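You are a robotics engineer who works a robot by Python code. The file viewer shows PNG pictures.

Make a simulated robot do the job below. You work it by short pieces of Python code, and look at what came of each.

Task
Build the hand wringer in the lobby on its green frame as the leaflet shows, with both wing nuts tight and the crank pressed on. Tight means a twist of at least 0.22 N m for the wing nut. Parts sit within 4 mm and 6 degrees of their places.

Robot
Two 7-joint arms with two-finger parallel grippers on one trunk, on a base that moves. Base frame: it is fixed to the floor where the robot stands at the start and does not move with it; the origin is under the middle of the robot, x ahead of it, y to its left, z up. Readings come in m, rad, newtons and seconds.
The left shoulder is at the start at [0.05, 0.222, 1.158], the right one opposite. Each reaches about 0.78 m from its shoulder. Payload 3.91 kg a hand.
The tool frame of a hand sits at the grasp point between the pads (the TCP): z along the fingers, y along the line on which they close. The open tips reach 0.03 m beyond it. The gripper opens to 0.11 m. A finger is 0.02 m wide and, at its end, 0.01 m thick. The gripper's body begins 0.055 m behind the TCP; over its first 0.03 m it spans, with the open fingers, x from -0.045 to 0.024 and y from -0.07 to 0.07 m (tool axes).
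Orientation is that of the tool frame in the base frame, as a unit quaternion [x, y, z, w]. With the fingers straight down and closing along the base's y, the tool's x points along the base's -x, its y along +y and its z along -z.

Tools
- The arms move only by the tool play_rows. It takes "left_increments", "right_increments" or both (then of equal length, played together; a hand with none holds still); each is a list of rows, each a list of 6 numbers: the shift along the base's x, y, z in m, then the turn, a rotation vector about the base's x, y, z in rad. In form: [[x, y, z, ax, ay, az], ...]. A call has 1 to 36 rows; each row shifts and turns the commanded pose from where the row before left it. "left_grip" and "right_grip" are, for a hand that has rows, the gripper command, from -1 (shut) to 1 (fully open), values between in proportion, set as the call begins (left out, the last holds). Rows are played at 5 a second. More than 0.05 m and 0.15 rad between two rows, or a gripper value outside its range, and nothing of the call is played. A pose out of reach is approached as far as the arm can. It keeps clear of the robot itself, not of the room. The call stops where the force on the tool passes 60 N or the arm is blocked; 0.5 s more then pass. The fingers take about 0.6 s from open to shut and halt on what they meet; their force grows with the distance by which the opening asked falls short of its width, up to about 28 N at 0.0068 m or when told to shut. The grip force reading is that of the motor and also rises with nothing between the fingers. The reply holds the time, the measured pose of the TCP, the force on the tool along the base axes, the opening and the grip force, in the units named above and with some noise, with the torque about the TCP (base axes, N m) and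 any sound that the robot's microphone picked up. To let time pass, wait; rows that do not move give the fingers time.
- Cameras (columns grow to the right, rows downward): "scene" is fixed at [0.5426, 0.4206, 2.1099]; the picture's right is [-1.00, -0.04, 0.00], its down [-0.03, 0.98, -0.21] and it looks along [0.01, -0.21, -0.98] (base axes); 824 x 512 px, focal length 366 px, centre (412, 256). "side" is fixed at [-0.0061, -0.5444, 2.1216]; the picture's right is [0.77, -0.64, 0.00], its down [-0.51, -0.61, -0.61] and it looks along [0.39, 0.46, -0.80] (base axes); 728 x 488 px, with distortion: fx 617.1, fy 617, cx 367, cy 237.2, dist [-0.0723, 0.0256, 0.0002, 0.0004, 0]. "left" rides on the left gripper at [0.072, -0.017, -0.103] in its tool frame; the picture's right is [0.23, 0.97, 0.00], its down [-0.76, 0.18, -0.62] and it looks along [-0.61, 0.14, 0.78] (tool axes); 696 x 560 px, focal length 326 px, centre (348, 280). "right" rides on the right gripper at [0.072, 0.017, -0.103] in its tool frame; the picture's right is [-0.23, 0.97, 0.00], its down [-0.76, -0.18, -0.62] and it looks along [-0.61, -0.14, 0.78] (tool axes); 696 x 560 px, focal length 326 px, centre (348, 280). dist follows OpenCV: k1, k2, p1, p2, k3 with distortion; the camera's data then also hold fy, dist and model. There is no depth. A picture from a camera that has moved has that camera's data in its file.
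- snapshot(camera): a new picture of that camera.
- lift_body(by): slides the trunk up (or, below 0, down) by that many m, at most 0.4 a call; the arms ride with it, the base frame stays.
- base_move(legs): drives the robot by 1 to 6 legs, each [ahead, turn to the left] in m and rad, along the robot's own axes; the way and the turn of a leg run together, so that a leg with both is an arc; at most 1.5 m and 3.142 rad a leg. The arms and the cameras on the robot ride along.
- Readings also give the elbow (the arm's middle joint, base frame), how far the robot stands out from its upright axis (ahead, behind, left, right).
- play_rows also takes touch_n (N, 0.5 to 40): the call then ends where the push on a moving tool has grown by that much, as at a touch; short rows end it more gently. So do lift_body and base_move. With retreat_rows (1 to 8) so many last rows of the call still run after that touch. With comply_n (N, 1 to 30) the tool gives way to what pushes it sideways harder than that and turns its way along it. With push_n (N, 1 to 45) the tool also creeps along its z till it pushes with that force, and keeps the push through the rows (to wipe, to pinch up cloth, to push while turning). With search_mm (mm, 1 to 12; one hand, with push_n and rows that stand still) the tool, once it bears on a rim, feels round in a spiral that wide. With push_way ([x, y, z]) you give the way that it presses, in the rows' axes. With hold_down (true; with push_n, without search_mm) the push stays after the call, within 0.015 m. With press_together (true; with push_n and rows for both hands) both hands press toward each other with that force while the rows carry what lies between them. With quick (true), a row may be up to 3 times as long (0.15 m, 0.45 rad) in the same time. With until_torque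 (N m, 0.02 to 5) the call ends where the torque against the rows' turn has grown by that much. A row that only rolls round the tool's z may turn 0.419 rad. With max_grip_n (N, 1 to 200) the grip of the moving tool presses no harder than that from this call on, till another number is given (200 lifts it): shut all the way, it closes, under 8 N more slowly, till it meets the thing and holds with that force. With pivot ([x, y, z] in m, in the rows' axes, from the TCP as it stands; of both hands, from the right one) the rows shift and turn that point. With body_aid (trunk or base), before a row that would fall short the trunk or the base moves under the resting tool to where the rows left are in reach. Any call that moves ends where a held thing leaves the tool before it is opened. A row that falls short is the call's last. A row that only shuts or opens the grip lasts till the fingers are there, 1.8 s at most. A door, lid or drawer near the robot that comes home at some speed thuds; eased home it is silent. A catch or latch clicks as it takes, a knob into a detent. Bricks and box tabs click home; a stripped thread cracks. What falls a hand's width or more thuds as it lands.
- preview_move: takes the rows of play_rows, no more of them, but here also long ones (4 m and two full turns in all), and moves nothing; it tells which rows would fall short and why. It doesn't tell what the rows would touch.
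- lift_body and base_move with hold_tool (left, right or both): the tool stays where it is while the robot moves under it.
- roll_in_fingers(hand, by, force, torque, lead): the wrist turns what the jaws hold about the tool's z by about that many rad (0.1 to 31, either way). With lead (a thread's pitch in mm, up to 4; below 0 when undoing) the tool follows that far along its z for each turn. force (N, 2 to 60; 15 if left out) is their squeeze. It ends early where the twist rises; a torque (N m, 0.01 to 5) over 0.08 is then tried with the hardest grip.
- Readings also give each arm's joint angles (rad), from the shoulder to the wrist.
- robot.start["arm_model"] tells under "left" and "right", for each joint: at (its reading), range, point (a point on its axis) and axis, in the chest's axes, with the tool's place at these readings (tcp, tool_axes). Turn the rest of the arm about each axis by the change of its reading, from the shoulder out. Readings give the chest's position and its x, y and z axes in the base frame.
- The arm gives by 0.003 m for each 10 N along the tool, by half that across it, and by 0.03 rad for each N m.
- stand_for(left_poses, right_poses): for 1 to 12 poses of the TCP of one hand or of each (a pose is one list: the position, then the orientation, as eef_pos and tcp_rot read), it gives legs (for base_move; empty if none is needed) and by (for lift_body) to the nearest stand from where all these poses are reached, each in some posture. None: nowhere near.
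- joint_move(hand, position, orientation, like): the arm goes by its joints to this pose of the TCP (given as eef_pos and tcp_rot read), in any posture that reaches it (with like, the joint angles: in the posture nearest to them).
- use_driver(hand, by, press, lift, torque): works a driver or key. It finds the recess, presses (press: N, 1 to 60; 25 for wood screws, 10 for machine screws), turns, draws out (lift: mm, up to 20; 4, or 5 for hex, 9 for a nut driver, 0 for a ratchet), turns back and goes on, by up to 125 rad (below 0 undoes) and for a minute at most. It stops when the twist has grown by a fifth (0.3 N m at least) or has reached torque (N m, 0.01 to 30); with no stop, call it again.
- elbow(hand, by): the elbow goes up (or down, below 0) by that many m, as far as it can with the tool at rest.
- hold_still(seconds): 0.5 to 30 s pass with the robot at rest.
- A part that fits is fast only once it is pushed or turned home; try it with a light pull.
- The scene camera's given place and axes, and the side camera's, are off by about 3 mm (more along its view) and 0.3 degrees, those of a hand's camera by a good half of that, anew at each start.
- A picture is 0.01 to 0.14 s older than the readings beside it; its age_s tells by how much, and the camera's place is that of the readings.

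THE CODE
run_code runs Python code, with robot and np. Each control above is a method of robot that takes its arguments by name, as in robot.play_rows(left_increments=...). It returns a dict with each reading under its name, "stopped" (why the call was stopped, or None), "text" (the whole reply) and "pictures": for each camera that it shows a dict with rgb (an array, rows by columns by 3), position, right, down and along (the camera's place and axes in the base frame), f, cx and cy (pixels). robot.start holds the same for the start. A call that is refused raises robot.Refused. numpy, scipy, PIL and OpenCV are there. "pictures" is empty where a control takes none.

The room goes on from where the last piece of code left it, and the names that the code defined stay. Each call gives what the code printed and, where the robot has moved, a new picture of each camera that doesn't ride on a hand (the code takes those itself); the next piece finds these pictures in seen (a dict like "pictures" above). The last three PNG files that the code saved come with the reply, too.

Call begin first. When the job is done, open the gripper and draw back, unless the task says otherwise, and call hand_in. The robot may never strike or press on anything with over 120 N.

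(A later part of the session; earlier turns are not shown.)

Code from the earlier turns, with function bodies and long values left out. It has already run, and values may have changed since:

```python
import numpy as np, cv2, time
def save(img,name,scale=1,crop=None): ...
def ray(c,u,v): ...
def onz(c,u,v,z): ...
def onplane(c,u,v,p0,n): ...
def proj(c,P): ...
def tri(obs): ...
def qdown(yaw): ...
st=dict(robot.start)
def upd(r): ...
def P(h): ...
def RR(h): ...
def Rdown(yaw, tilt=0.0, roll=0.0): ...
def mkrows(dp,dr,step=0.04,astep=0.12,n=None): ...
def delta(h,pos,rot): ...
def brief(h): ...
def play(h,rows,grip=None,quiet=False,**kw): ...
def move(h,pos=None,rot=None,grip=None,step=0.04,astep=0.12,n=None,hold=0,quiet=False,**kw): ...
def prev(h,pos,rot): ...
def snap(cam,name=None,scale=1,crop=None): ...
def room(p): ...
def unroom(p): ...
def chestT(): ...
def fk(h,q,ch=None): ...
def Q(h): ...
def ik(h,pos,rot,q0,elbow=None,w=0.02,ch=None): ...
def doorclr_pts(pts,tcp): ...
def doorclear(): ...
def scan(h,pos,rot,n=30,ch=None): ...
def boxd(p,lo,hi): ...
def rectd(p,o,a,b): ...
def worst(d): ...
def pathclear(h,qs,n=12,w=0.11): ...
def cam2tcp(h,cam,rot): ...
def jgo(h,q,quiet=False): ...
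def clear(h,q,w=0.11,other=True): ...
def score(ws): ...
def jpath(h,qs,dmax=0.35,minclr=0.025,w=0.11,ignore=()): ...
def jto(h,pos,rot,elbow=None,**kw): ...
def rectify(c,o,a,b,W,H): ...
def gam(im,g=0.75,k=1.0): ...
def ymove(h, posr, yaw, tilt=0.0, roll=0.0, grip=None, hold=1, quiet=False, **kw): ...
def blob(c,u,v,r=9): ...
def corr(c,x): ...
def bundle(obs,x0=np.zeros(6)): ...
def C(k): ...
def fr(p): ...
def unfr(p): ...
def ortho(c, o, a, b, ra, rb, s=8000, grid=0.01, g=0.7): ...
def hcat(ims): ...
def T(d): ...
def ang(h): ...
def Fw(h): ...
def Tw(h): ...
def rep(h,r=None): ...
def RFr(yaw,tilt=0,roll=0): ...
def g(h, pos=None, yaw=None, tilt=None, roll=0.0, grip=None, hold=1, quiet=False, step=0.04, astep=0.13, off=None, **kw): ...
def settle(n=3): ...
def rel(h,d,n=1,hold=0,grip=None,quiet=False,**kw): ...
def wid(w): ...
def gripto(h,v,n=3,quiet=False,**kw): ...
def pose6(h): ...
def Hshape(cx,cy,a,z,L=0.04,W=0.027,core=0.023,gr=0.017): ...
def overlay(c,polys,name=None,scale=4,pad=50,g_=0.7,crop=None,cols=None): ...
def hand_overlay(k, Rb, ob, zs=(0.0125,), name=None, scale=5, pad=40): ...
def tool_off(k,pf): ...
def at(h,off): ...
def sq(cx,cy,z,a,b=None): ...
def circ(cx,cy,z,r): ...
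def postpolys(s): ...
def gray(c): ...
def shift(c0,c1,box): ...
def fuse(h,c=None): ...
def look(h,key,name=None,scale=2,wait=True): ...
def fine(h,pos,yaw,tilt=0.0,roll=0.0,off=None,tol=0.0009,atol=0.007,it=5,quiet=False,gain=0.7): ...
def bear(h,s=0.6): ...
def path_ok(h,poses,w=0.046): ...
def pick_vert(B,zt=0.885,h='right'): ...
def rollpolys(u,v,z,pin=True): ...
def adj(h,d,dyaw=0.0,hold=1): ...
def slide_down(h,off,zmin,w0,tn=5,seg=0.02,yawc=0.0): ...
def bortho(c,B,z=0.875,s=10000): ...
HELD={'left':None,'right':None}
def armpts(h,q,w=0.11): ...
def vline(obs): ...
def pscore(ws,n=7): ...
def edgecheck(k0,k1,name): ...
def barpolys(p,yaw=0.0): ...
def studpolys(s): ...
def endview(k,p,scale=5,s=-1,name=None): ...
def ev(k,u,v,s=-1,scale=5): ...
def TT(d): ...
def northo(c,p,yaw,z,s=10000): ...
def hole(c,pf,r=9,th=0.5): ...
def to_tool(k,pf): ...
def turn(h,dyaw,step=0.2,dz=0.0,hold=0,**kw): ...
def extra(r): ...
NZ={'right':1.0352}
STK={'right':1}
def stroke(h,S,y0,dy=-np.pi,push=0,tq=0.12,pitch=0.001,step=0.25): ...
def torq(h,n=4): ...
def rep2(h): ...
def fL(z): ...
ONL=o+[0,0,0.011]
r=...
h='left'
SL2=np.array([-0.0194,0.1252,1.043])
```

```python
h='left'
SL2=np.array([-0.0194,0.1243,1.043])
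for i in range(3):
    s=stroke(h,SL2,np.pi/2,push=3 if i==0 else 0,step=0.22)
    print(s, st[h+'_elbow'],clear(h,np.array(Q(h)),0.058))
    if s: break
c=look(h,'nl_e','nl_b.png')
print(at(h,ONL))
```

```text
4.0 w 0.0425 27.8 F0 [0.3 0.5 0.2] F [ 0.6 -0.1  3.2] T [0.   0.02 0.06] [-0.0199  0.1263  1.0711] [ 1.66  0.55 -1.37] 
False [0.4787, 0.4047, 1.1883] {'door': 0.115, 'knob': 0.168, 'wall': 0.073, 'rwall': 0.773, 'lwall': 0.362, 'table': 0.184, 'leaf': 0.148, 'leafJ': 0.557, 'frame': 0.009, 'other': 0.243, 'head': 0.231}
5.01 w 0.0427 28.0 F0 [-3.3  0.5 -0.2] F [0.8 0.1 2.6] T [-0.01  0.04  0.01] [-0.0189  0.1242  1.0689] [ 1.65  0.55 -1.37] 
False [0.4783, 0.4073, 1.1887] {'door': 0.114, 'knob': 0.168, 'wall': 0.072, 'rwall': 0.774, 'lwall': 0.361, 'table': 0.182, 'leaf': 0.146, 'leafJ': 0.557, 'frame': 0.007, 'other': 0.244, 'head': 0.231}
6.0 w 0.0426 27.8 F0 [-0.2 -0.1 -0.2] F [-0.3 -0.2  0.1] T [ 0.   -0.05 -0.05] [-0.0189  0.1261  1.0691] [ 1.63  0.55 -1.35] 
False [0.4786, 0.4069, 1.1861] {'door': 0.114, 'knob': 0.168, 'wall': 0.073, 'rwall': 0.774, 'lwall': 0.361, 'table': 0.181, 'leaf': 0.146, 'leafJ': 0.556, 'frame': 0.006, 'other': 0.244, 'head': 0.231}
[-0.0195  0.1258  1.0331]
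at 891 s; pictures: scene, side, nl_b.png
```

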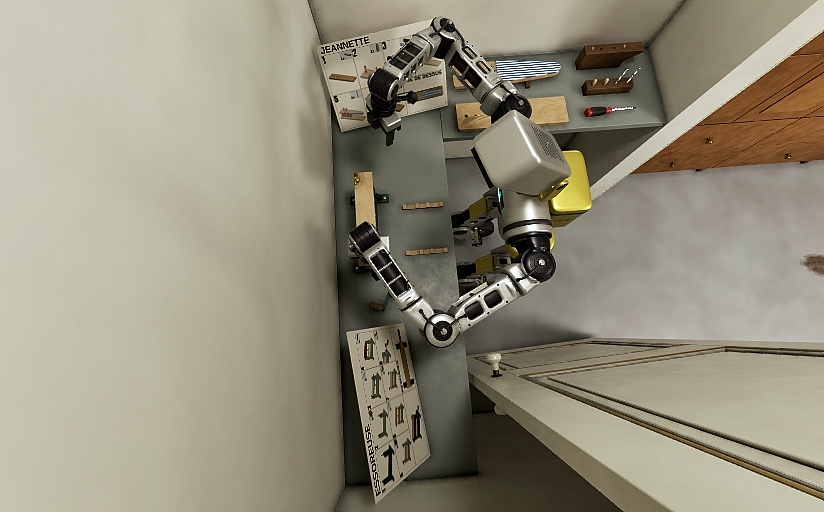

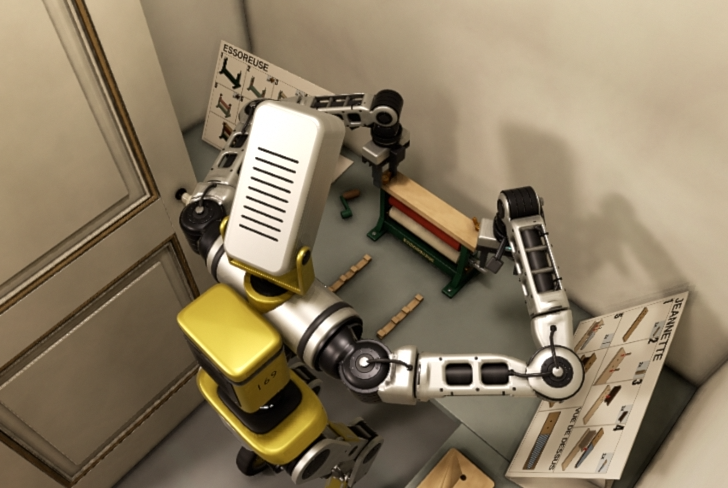

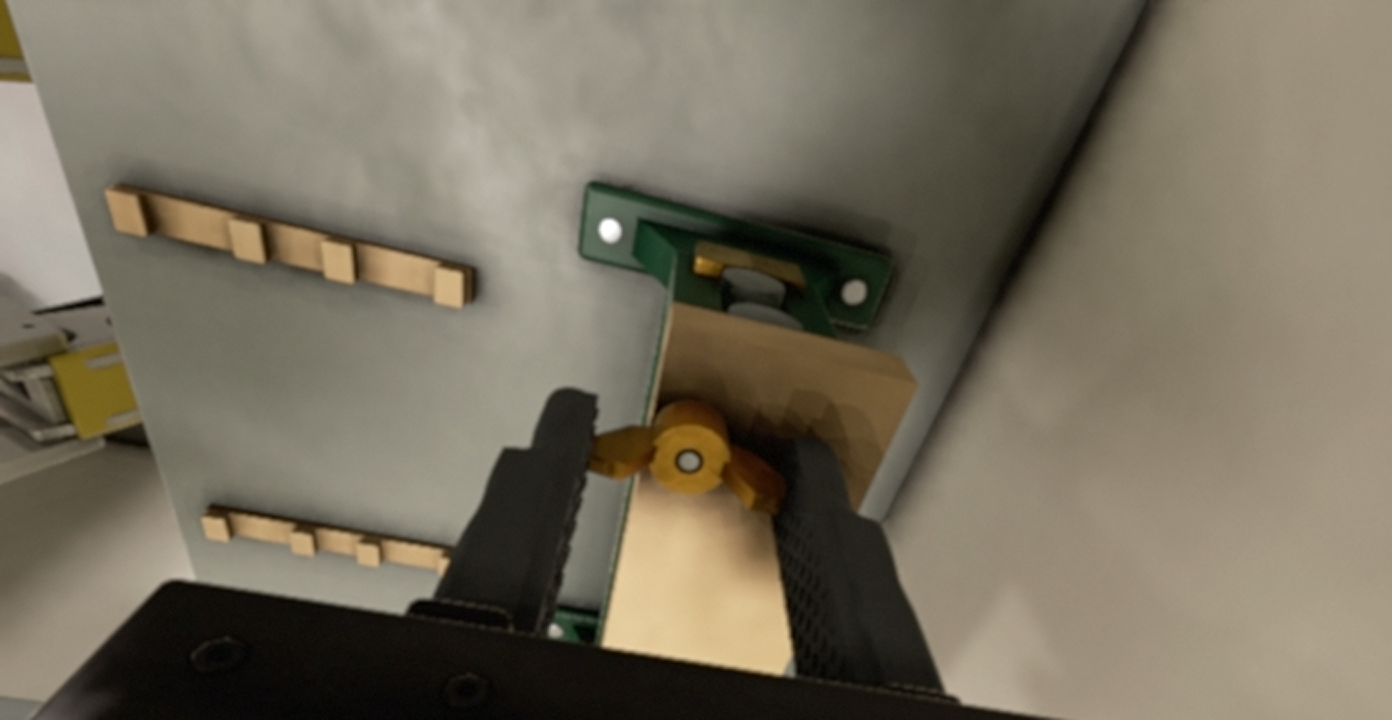

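```python
h='left'
SL2=np.array([-0.0196,0.1245,1.043])
for i in range(3):
    s=stroke(h,SL2,np.pi/2,push=0,step=0.15,tq=0.11)
    print(s, st[h+'_elbow'],np.round(ang(h),3))
    if s: break
c=look(h,'nl_f','nl_b.png')
print(at(h,ONL),torq(h))
print({k:v for k,v in st.items() if 'chest' in k or 'trunk' in k})
```

```text
7.0 w 0.0427 27.6 F0 [-3.2  0.6  0.1] F [ 0.3 -0.2  0.7] T [-0.01 -0.02 -0.08] [-0.019   0.1251  1.0687] [ 1.61  0.55 -1.34] 
False [0.483, 0.4053, 1.1845] [-1.567  0.004  0.001]
7.96 w 0.0425 27.5 F0 [ 3.2 -0.5  0.3] F [0.1 0.4 0.5] T [ 0.02 -0.03 -0.06] [-0.0197  0.1257  1.0681] [ 1.64  0.56 -1.39] stopped in row 21 (left hand): the torque grew by the amount asked; the commanded pose is now the measured one
stopped in row 21 (left hand): the torque grew by the amount asked; the commanded pose is now the measured one [0.4766, 0.4046, 1.1979] [-1.412  0.006 -0.001]
[-0.0196  0.1249  1.0322] [ 0.0251 -0.0005 -0.0375]
{'trunk travel left (down, up)': [-0.415, 0.067], 'chest position': [0.2078, 0.0126, 1.1741], 'chest axes': [[0.994, 0.1094, 0.0], [-0.1094, 0.994, 0.0], [0.0, 0.0, 1.0]]}
at 918 s; pictures: scene, side, nl_b.png
```

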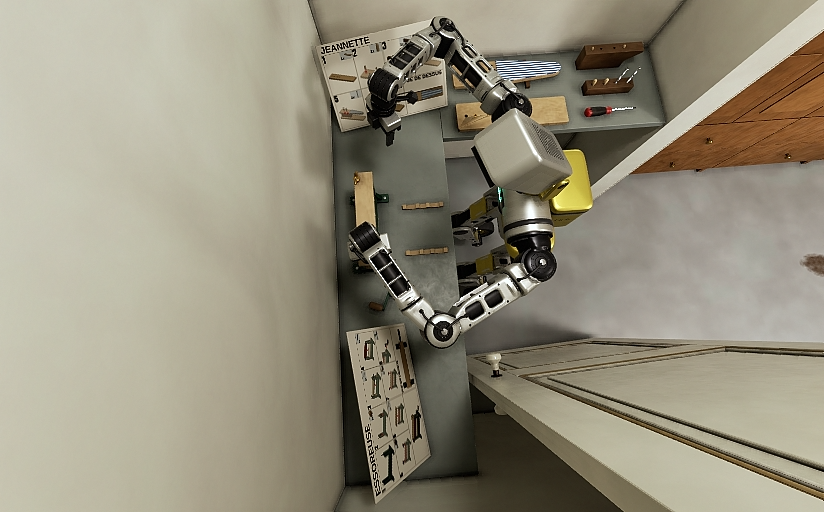

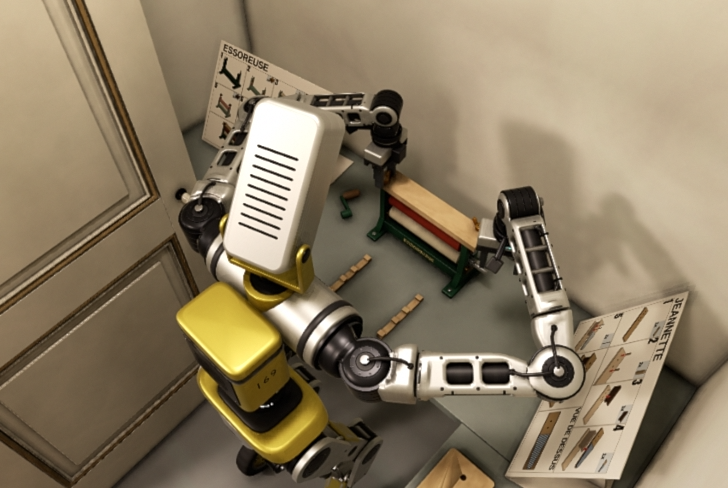

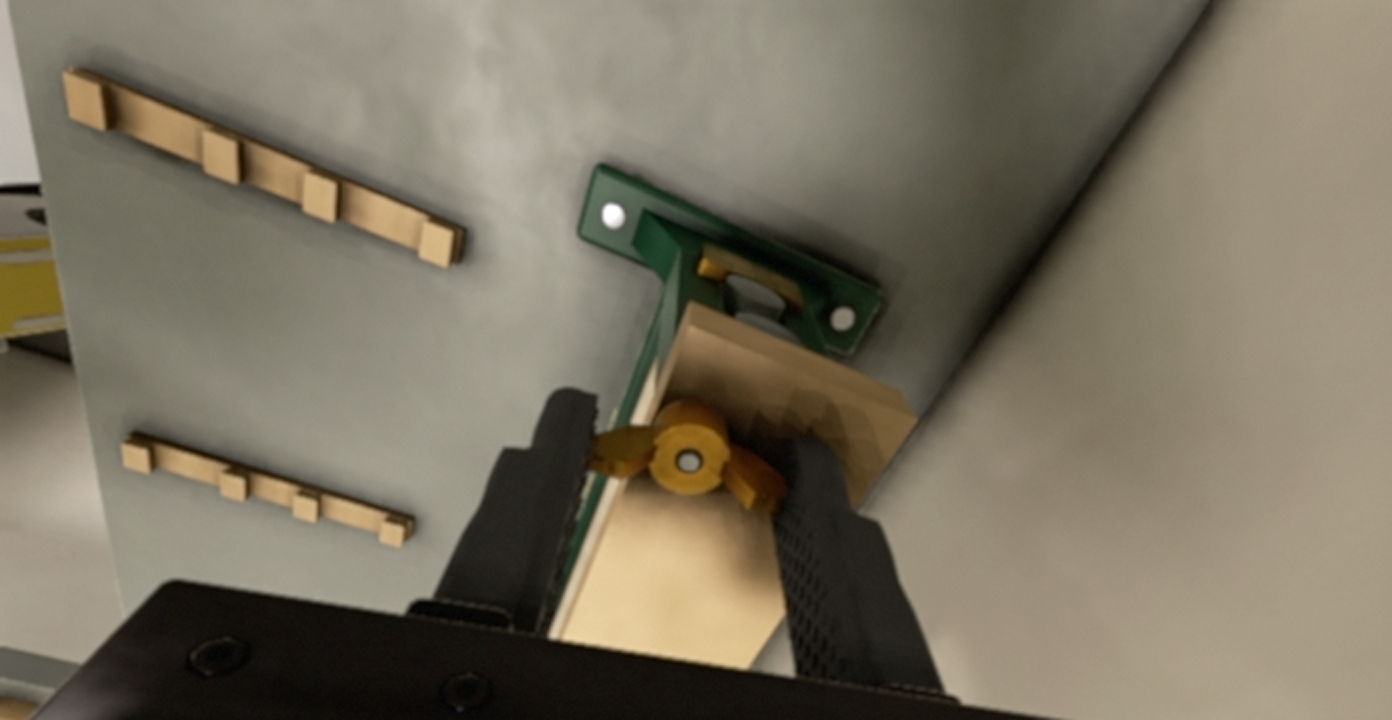

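```python
h='left'
wd=ang(h)[0]+np.pi/2
print('wing dir',wd)
gripto(h,wid(0.058),3,quiet=True)
y0=wd-0.35
turn(h,y0-ang(h)[0],0.3,hold=1)
fine(h,[-0.0195,0.1250,1.0640],y0,it=3,tol=0.0007,atol=0.012)
print(path_ok(h,[([-0.0195,0.125,1.064],y,0) for y in np.arange(y0,-3.3,-0.4)],0.02))
c=look(h,'nl_g','nl_a.png')
print(fr(P(h)),ang(h),bear(h),torq(h))
```

```text
wing dir 0.1598940816624015
fine 1 [ 0.02 -0.02 -0.86] 0.0069
(np.float64(0.0), array([ 1.66,  0.56, -1.42,  1.56,  1.65, -1.77,  0.83]), ('frame', 0.002))
(np.float64(0.0), array([ 1.66,  0.55, -1.41,  1.56,  1.64, -1.78,  0.43]), ('frame', 0.002))
(np.float64(0.0), array([ 1.65,  0.55, -1.4 ,  1.56,  1.64, -1.78,  0.03]), ('frame', 0.002))
(np.float64(0.0), array([ 1.65,  0.55, -1.39,  1.56,  1.63, -1.79, -0.36]), ('frame', 0.002))
(np.float64(0.0), array([ 1.64,  0.55, -1.39,  1.56,  1.63, -1.79, -0.76]), ('frame', 0.002))
(np.float64(0.0), array([ 1.64,  0.55, -1.38,  1.56,  1.63, -1.8 , -1.16]), ('frame', 0.002))
(np.float64(0.0), array([ 1.63,  0.55, -1.38,  1.56,  1.62, -1.8 , -1.56]), ('frame', 0.002))
(np.float64(0.0), array([ 1.63,  0.55, -1.37,  1.56,  1.62, -1.8 , -1.96]), ('frame', 0.002))
None
[-0.0195  0.125   1.065 ] [-0.1902  0.0068  0.0016] [ 0.4705  0.1455 -0.14  ] [ 0.0003  0.0025 -0.005 ]
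at 924 s; pictures: scene, side, nl_a.png
```

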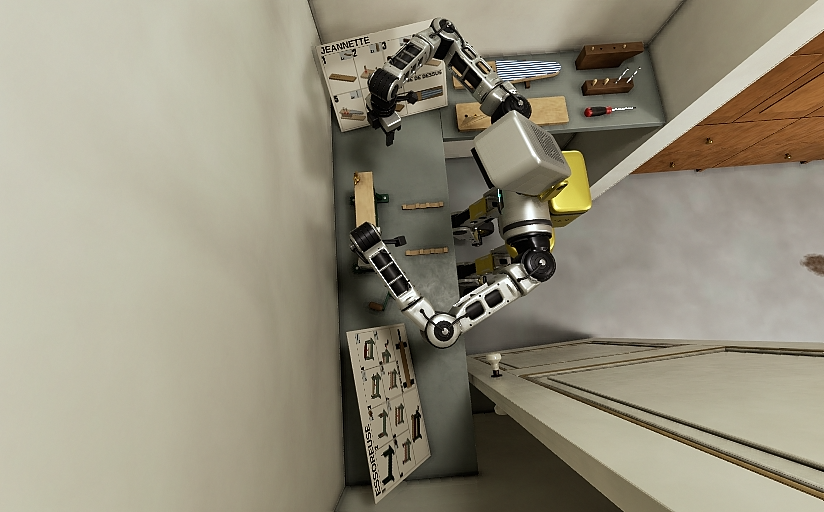

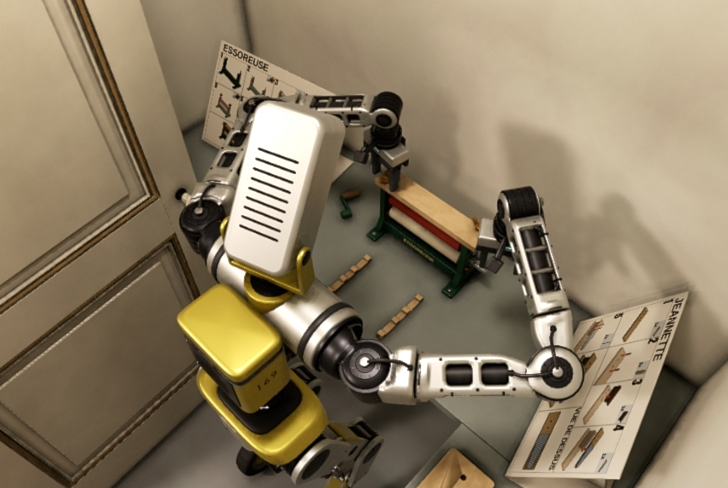

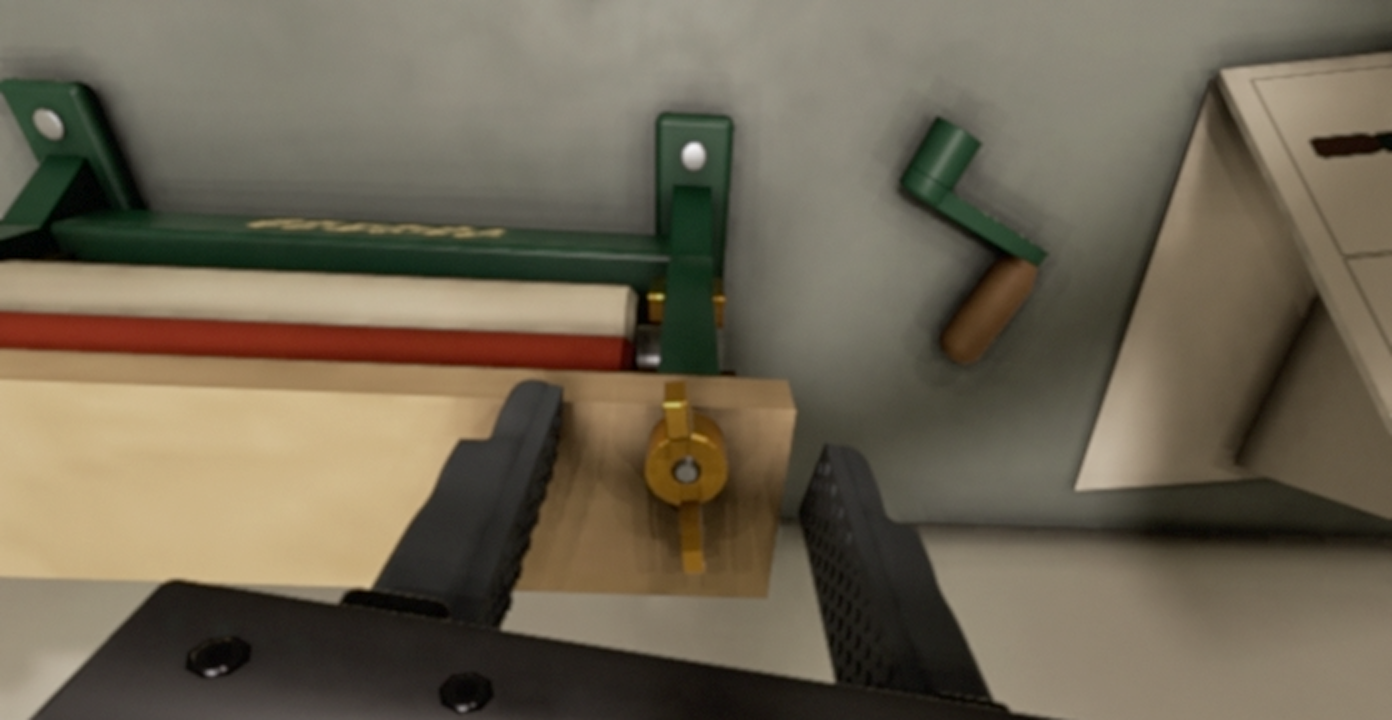

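```python
h='left'
adj(h,[0,0,-0.0012],0,1)
gripto(h,-1,6)
F=bear(h); print(F,fr(P(h)))
if np.abs(F[:2]).max()>2.0: adj(h,np.r_[np.clip(F[:2]*0.00015,-0.001,0.001),0],0,1)
t=torq(h); print('t0',t)
for i in range(6):
    t=torq(h,3)[2]
    r=turn(h,-0.3,0.03,until_torque=float(np.clip(0.33-max(t,0),0.06,0.33)))
    print(round(t,3),'->',np.round(ang(h),3),np.round(Tw(h),2),np.round(Fw(h),1),st[h+'_gripper_width'],extra(r)[:80])
    if r['stopped']: break
print(torq(h))
c=look(h,'nl_h','nl_a.png')
```

```text
left fr p=[-0.0195  0.1252  1.0631] ang=[-0.192  0.008  0.002] F=[-0.  -0.9  0.2] T=[ 0.12 -0.   -0.03] w=0.0160 gf=27.7 stop=None clr=('frame', 0.001)
[0.3612 0.1585 0.07  ] [-0.0195  0.1252  1.0631]
t0 [ 0.0146 -0.0043 -0.0375]
-0.057 -> [-0.48   0.009 -0.004] [0.   0.   0.16] [-0.1 -2.3  0.1] 0.0158 
0.08 -> [-0.783  0.007 -0.002] [-0.01 -0.03  0.16] [-0.8 -3.3 -0.8] 0.0158 
0.08 -> [-1.083  0.008 -0.003] [-0.01  0.    0.19] [-0.5 -2.9  0.3] 0.0159 
0.097 -> [-1.385  0.01  -0.003] [-0.02 -0.03  0.19] [-3.3 -3.9  0.1] 0.0159 
0.087 -> [-1.681  0.008 -0.003] [-0.09 -0.01  0.31] [ 0.1 -2.1 -0.6] 0.0161 
0.147 -> [-1.706  0.013 -0.001] [-0.01 -0.03 -0.05] [ 0.1  0.4 -0.2] 0.0161 stopped in row 3 (left hand): the torque grew by the amount asked; the commanded
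[-0.0229 -0.0653 -0.0075]
at 956 s; pictures: scene, side, nl_a.png
```

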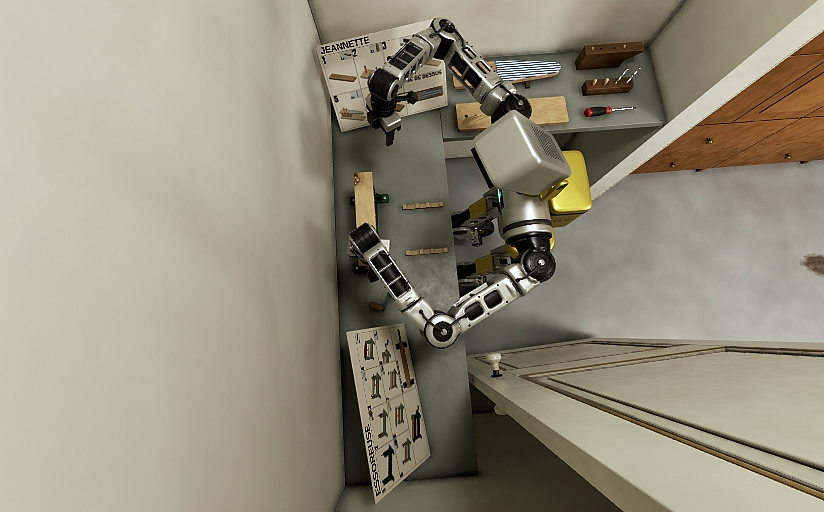

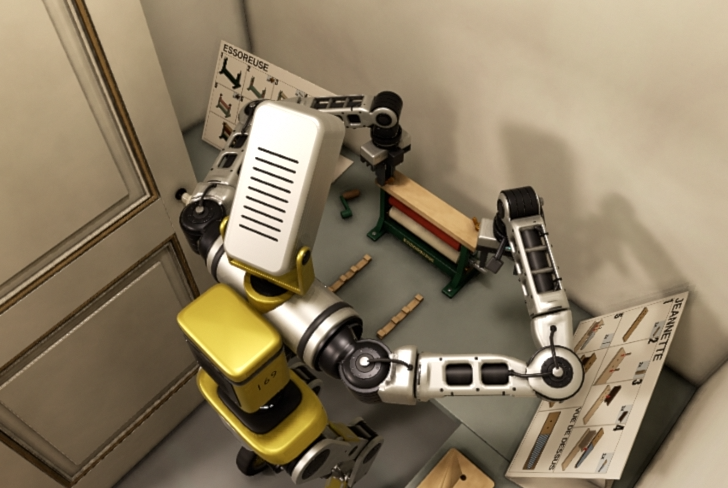

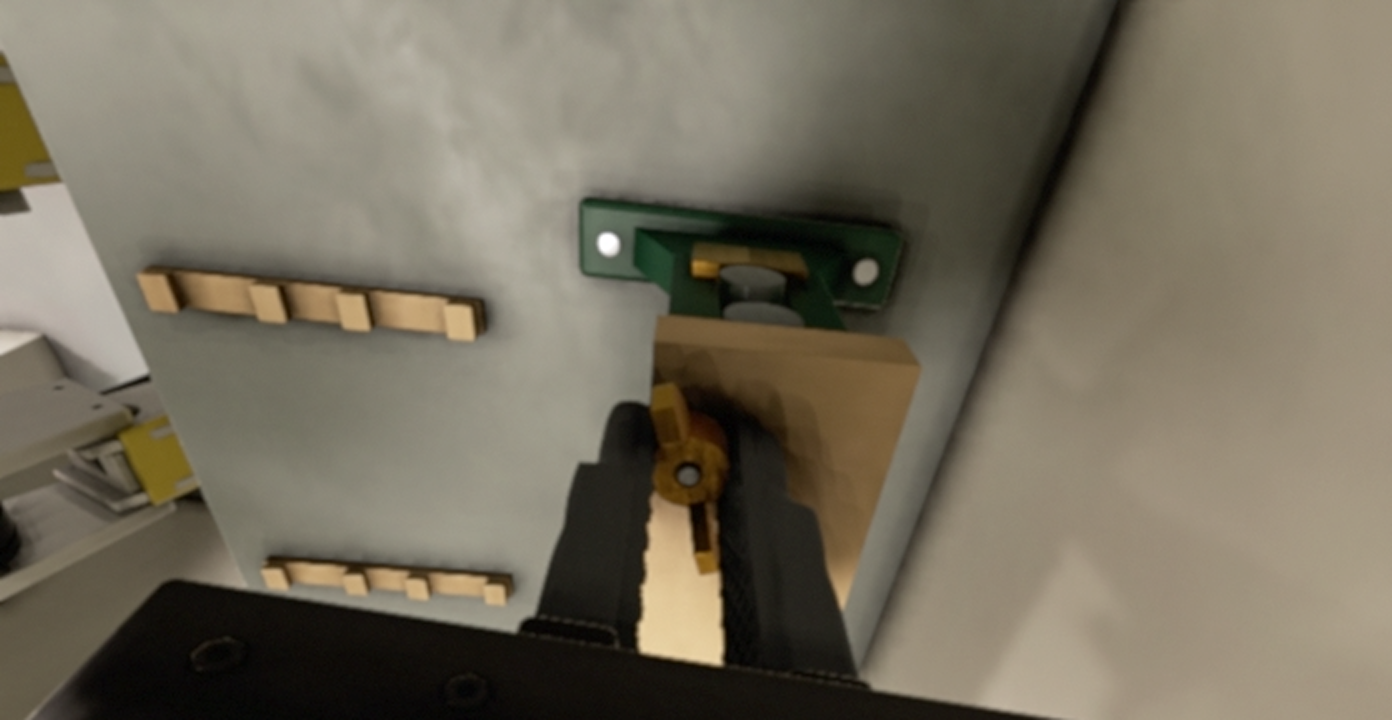

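```python
h='left'
for i in range(3):
    t=torq(h,4)[2]; a0=ang(h)[0]
    r=turn(h,-0.6,0.03,until_torque=float(np.clip(0.33-t,0.06,0.36)))
    print(round(t,3),round(a0,3),'->',np.round(ang(h),3),np.round(Tw(h),2),np.round(Fw(h),1),st[h+'_gripper_width'],extra(r)[:100])
    if r['stopped']: break
print(torq(h))
c=look(h,'nl_i','nl_a.png')
```

```text
0.04 -1.703 -> [-1.947  0.014  0.002] [-0.01  0.    0.01] [0.6 0.6 0.1] 0.0161 stopped in row 10 (left hand): the torque grew by the amount asked; the commanded pose is now the me
[ 0.0095 -0.0263  0.065 ]
at 964 s; pictures: scene, side, nl_a.png
```

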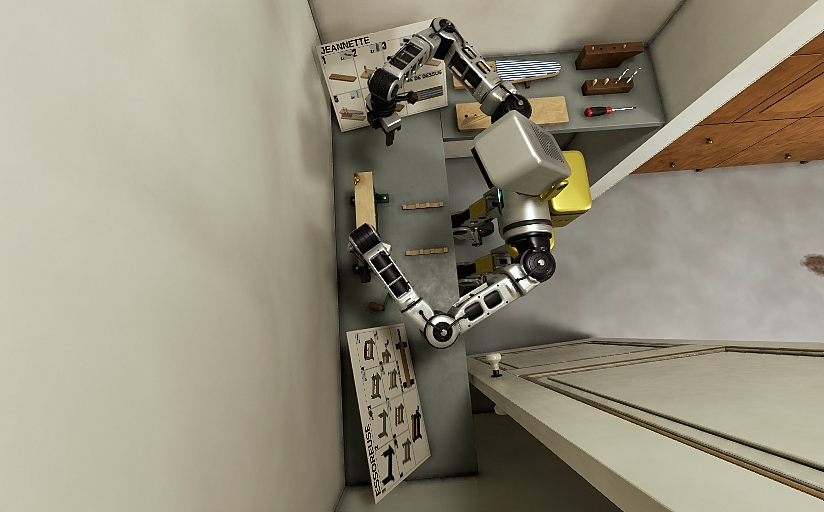

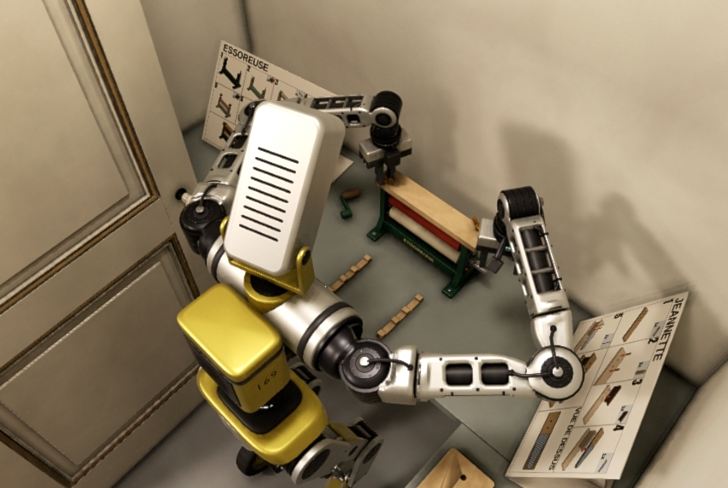

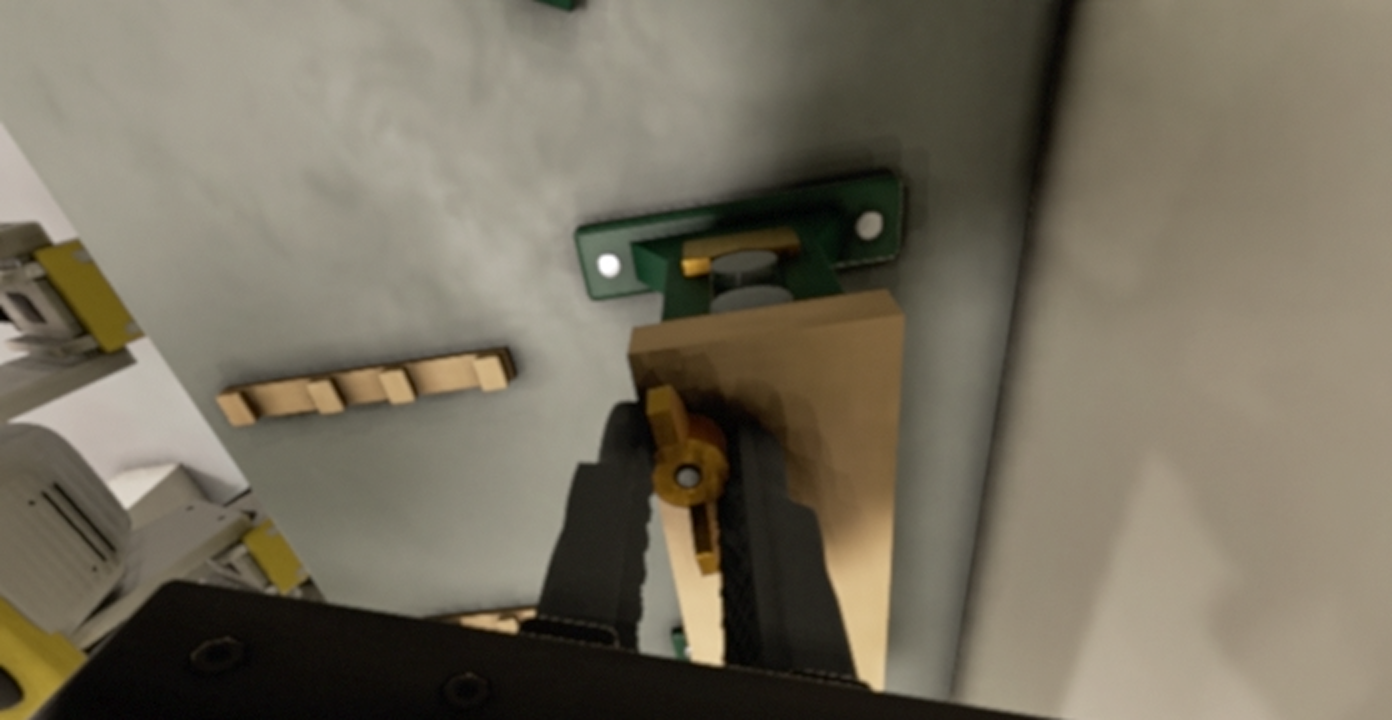

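```python
h='left'
for tq in (0.27,0.27):
    t=torq(h,6)[2]; a0=ang(h)[0]
    r=turn(h,-0.3,0.015,until_torque=float(np.clip(tq-max(t,0),0.06,0.36)))
    print(round(t,3),round(a0,3),'->',np.round(ang(h),3),np.round(Tw(h),2),np.round(Fw(h),1),st[h+'_gripper_width'],extra(r)[:100])
print(torq(h))
c=look(h,'nl_j','nl_a.png')
```

```text
0.1 -1.946 -> [-1.953  0.014  0.005] [0.03 0.02 0.05] [-0.  -0.3  0.5] 0.016 stopped in row 2 (left hand): the torque grew by the amount asked; the commanded pose is now the mea
0.087 -1.953 -> [-1.956  0.018  0.004] [ 0.01 -0.04  0.03] [-0.3 -0.1  0.2] 0.016 stopped in row 3 (left hand): the torque grew by the amount asked; the commanded pose is now the mea
[0.0125 0.0413 0.0625]
at 975 s; pictures: scene, side, nl_a.png
```

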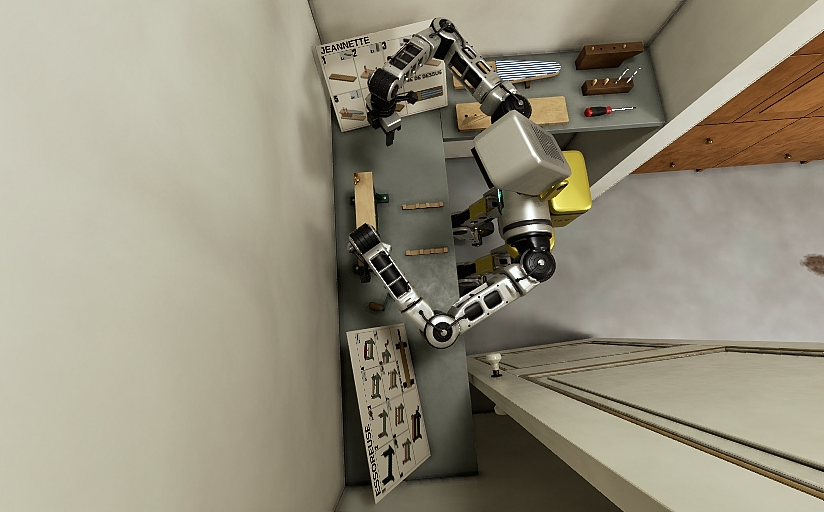

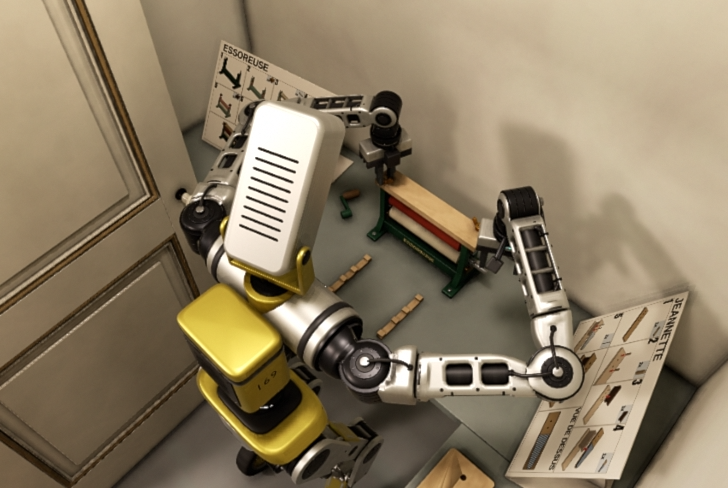

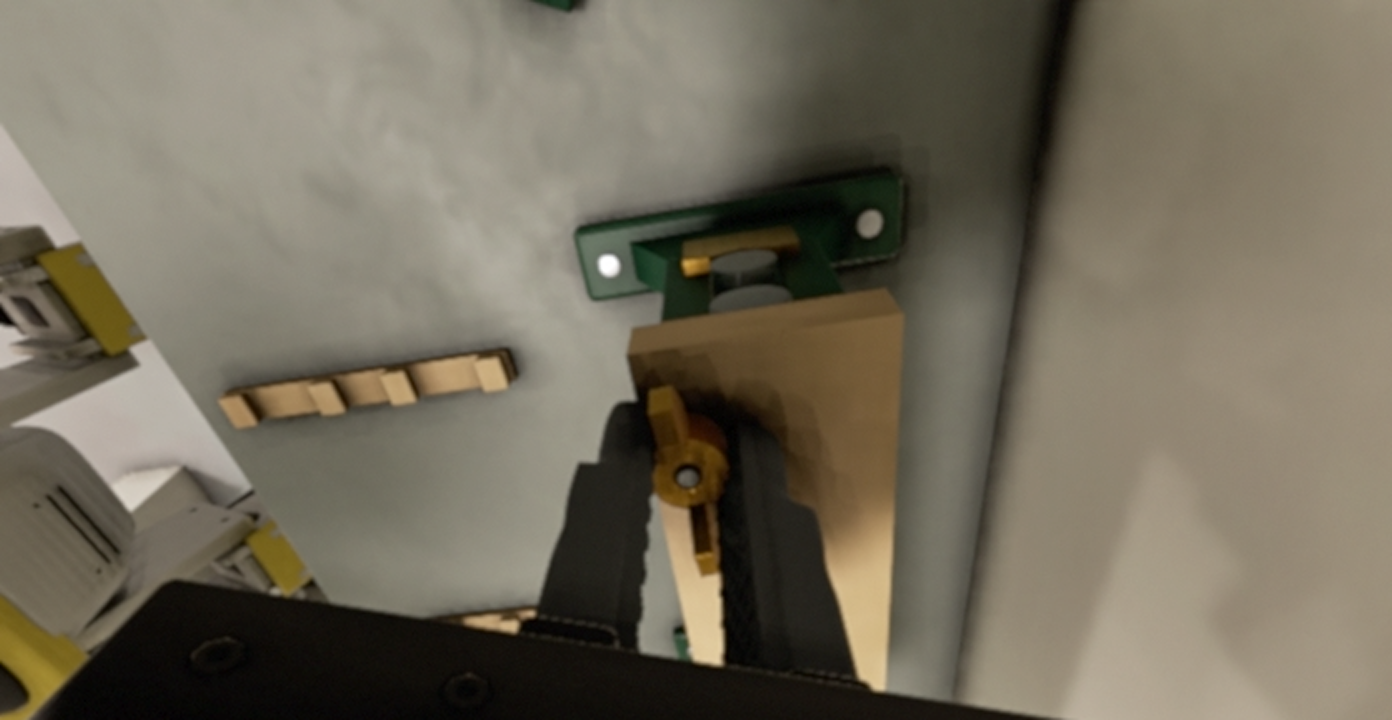

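```python
h='left'
gripto(h,wid(0.026),4,quiet=True)
print('open',torq(h,6))
gripto(h,-1,6,quiet=True)
t=torq(h,6); print('shut',t,st[h+'_gripper_width'])
a0=ang(h)[0]
r=turn(h,-0.6,0.02,until_torque=0.31)
print(round(a0,3),'->',np.round(ang(h),3),np.round(Tw(h),2),np.round(Fw(h),1),st[h+'_gripper_width'],extra(r)[:200])
print(torq(h))
c=look(h,'nl_k','nl_a.png')
```

```text
open [-0.0041 -0.0062 -0.0117]
shut [-0.0284  0.0151  0.0767] 0.016
-1.95 -> [-2.249  0.02   0.003] [-0.03 -0.08 -0.02] [ 0.4 -0.5 -0.4] 0.0162 stopped in row 16 (left hand): the torque grew by the amount asked; the commanded pose is now the measured one
[-0.0216 -0.0125 -0.0325]
at 992 s; pictures: scene, side, nl_a.png
```

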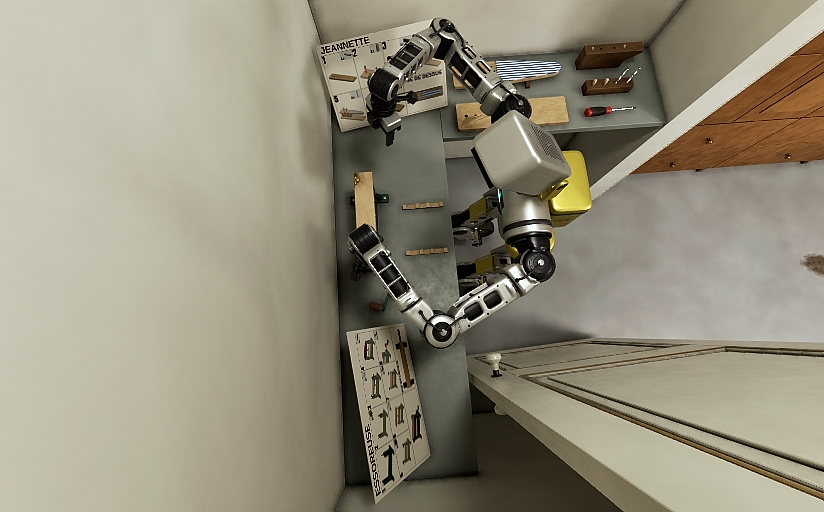

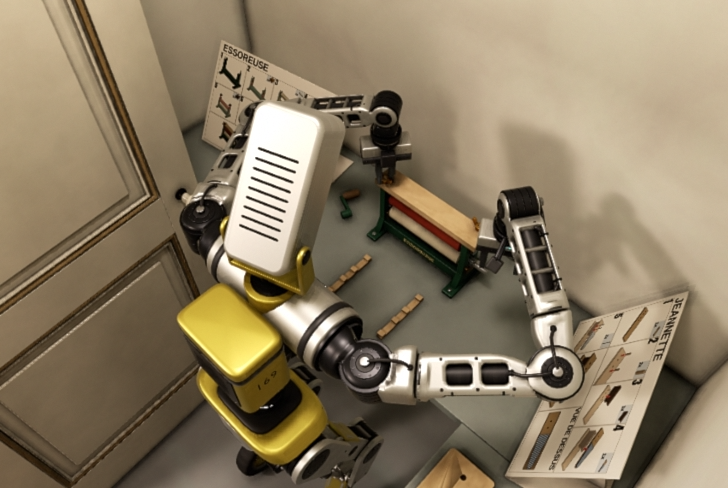

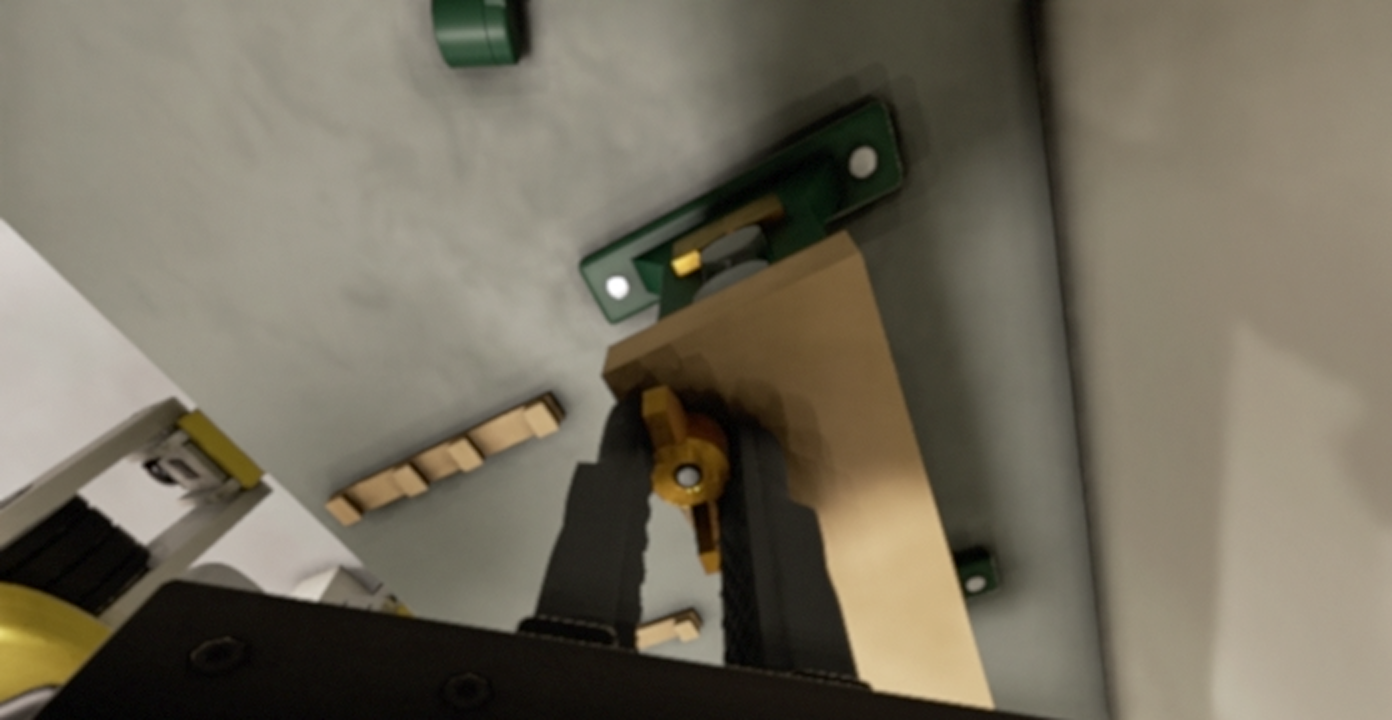

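```python
h='left'
t=torq(h,4)[2]; a0=ang(h)[0]
r=turn(h,-0.3,0.015,until_torque=0.26)
print(round(t,3),round(a0,3),'->',np.round(ang(h),3),np.round(Tw(h),2),st[h+'_gripper_width'],extra(r)[:200])
gripto(h,wid(0.058),4)
rel(h,[0,0,0.05],n=4,hold=1)
HELD[h]=None if isinstance(HELD,dict) else None
c=look(h,'nl_l','nl_a.png')
print(HELD)
```

```text
0.038 -2.247 -> [-2.254  0.019  0.006] [ 0.04  0.03 -0.02] 0.0162 stopped in row 3 (left hand): the torque grew by the amount asked; the commanded pose is now the measured one
left fr p=[-0.0192  0.1259  1.0631] ang=[-2.254  0.019  0.006] F=[ 0.1 -0.9  0.4] T=[-0.01  0.02  0.01] w=0.0579 gf=0.1 stop=None clr=('frame', 0.001)
left fr p=[-0.0191  0.1285  1.1133] ang=[-2.251  0.021  0.005] F=[ 0.3  0.2 -0.3] T=[-0.04 -0.01 -0.01] w=0.0579 gf=0.1 stop=None clr=('frame', 0.052)
{'left': None, 'right': None}
at 998 s; pictures: scene, side, nl_a.png
```

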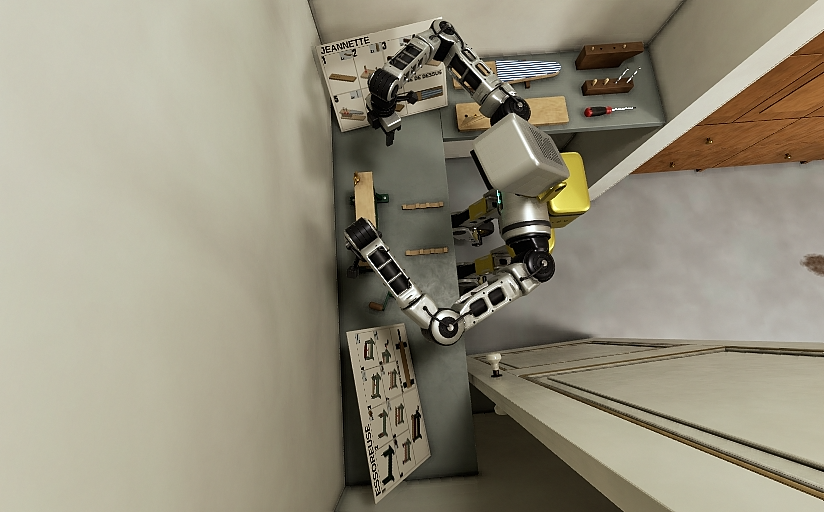

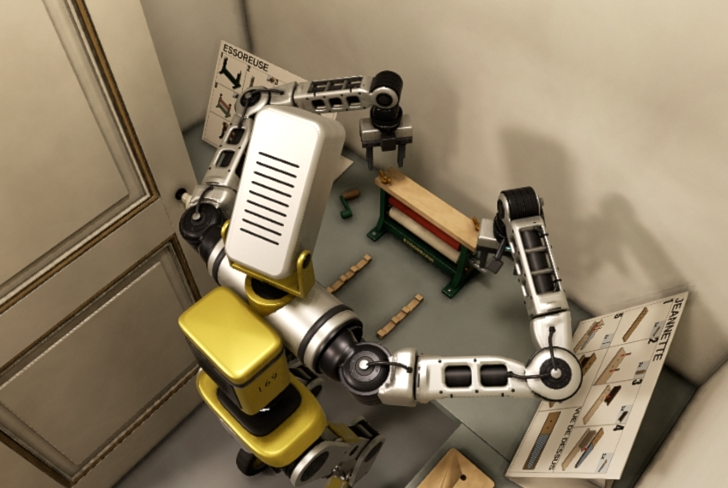

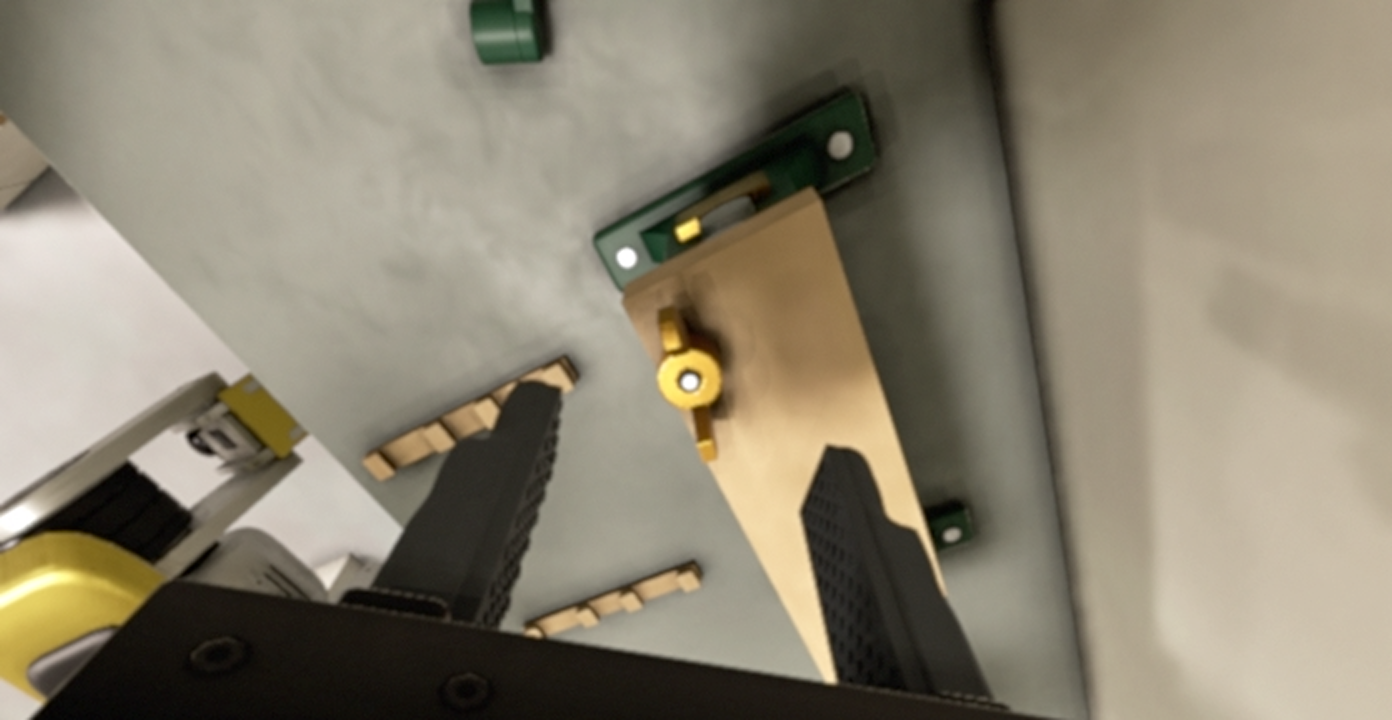

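```python
print(Q('left'),Q('right'))
print([ (j['range']) for j in robot.start['arm_model']['right']['joints']] if 'joints' in robot.start['arm_model']['right'] else robot.start['arm_model']['right'])
print(fr(np.array(st['chest position'])))
```

```text
[ 1.813  0.538 -1.447  1.478  1.778 -1.822 -1.258] [ 1.801  0.941 -1.354  1.848  1.778 -1.827  0.44 ]
{'at': [2.14937, 0.62465, -1.54514, 1.98043, -0.991, 1.70728, -1.73852], 'range': [[-1.15192, 2.96706], [-0.40143, 2.56563], [-2.56563, 2.56563], [0.03491, 2.51327], [-2.86234, 2.86234], [-2.00713, 2.00713], [-3.00197, 3.00197]], 'point': [[0.05, -0.1578, 0.0], [0.05, -0.2222, 0.0], [0.1106, -0.2744, 0.0396], [0.2616, -0.38, 0.1388], [0.2931, -0.2943, 0.1622], [0.3256, -0.103, 0.1889], [0.3256, -0.103, 0.1339]], 'axis': [[0.0, -1.0, 0.0], [0.5468, 0.0, -0.8373], [0.6792, -0.5848, 0.4436], [-0.5592, -0.0208, 0.8288], [0.1656, 0.9767, 0.1362], [-0.9859, 0.1672, 0.0001], [-0.0001, 0.0002, -1.0]], 'slides': [False, False, False, False, False, False, False], 'tcp': [0.3256, -0.103, -0.0011], 'tool_axes': [[-1.0, 0.0002, 0.0001], [0.0002, 1.0, 0.0002], [-0.0001, 0.0002, -1.0]]}
[-0.4965 -0.0039  1.1588]
at 998 s; pictures: none, as the robot has not moved
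```

```python
h='left'
path_ok(h,[([-0.02,0.128,1.113],-2.25,0),([-0.02,0.16,1.113],-1.2,0),([-0.025,0.2,1.1],-0.35,0),([-0.02,0.24,1.0],-0.35,0),([0.0,0.26,0.95],-0.35,0),([0.002,0.261,0.882],-0.35,0)],0.045)
```

```text
(np.float64(0.0), array([ 1.82,  0.54, -1.45,  1.49,  1.77, -1.83, -1.25]), ('frame', 0.051))
(np.float64(0.0), array([ 1.86,  0.62, -1.52,  1.52,  1.8 , -1.8 , -0.26]), ('frame', 0.055))
(np.float64(0.0), array([ 1.88,  0.74, -1.58,  1.58,  1.81, -1.76,  0.52]), ('door', 0.051))
(np.float64(0.0), array([ 1.72,  0.87, -1.67,  1.65,  1.67, -1.57,  0.44]), ('door', 0.02))
(np.float64(0.0), array([ 1.63,  0.86, -1.71,  1.55,  1.61, -1.47,  0.34]), ('leaf', 0.002))
(np.float64(0.0), array([ 1.5 ,  0.83, -1.76,  1.49,  1.54, -1.33,  0.33]), ('table', -0.005))
at 998 s; pictures: none, as the robot has not moved
```

```python
h='left'
g(h,[-0.02,0.16,1.115],-1.2,0)
g(h,[-0.02,0.19,1.11],-0.35,0)
c=look(h,'ck1','ck1.png')
im=ortho(c,(0,0,0.861),(0,-1,0),(-1,0,0),(-0.34,-0.18),(-0.06,0.12),5000)
save(im,'ck1o.png',1)
print(st['left_elbow'],clear(h,Q(h),0.058))
```

```text
left fr p=[-0.0207  0.1581  1.1144] ang=[-1.196  0.003 -0.001] F=[-0.2  0.3 -0.4] T=[-0.03 -0.04  0.01] w=0.0579 gf=0.0 stop=None clr=('frame', 0.056)
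left fr p=[-0.0193  0.191   1.1109] ang=[-0.355 -0.005 -0.005] F=[0.5 0.5 0.4] T=[-0.01 -0.04  0.  ] w=0.0579 gf=0.0 stop=None clr=('frame', 0.053)
[0.4404, 0.44, 1.2347] {'door': 0.062, 'knob': 0.169, 'wall': 0.082, 'rwall': 0.811, 'lwall': 0.322, 'table': 0.222, 'leaf': 0.103, 'leafJ': 0.61, 'frame': 0.053, 'other': 0.282, 'head': 0.24}
at 1003 s; pictures: scene, side, ck1.png, ck1o.png
```

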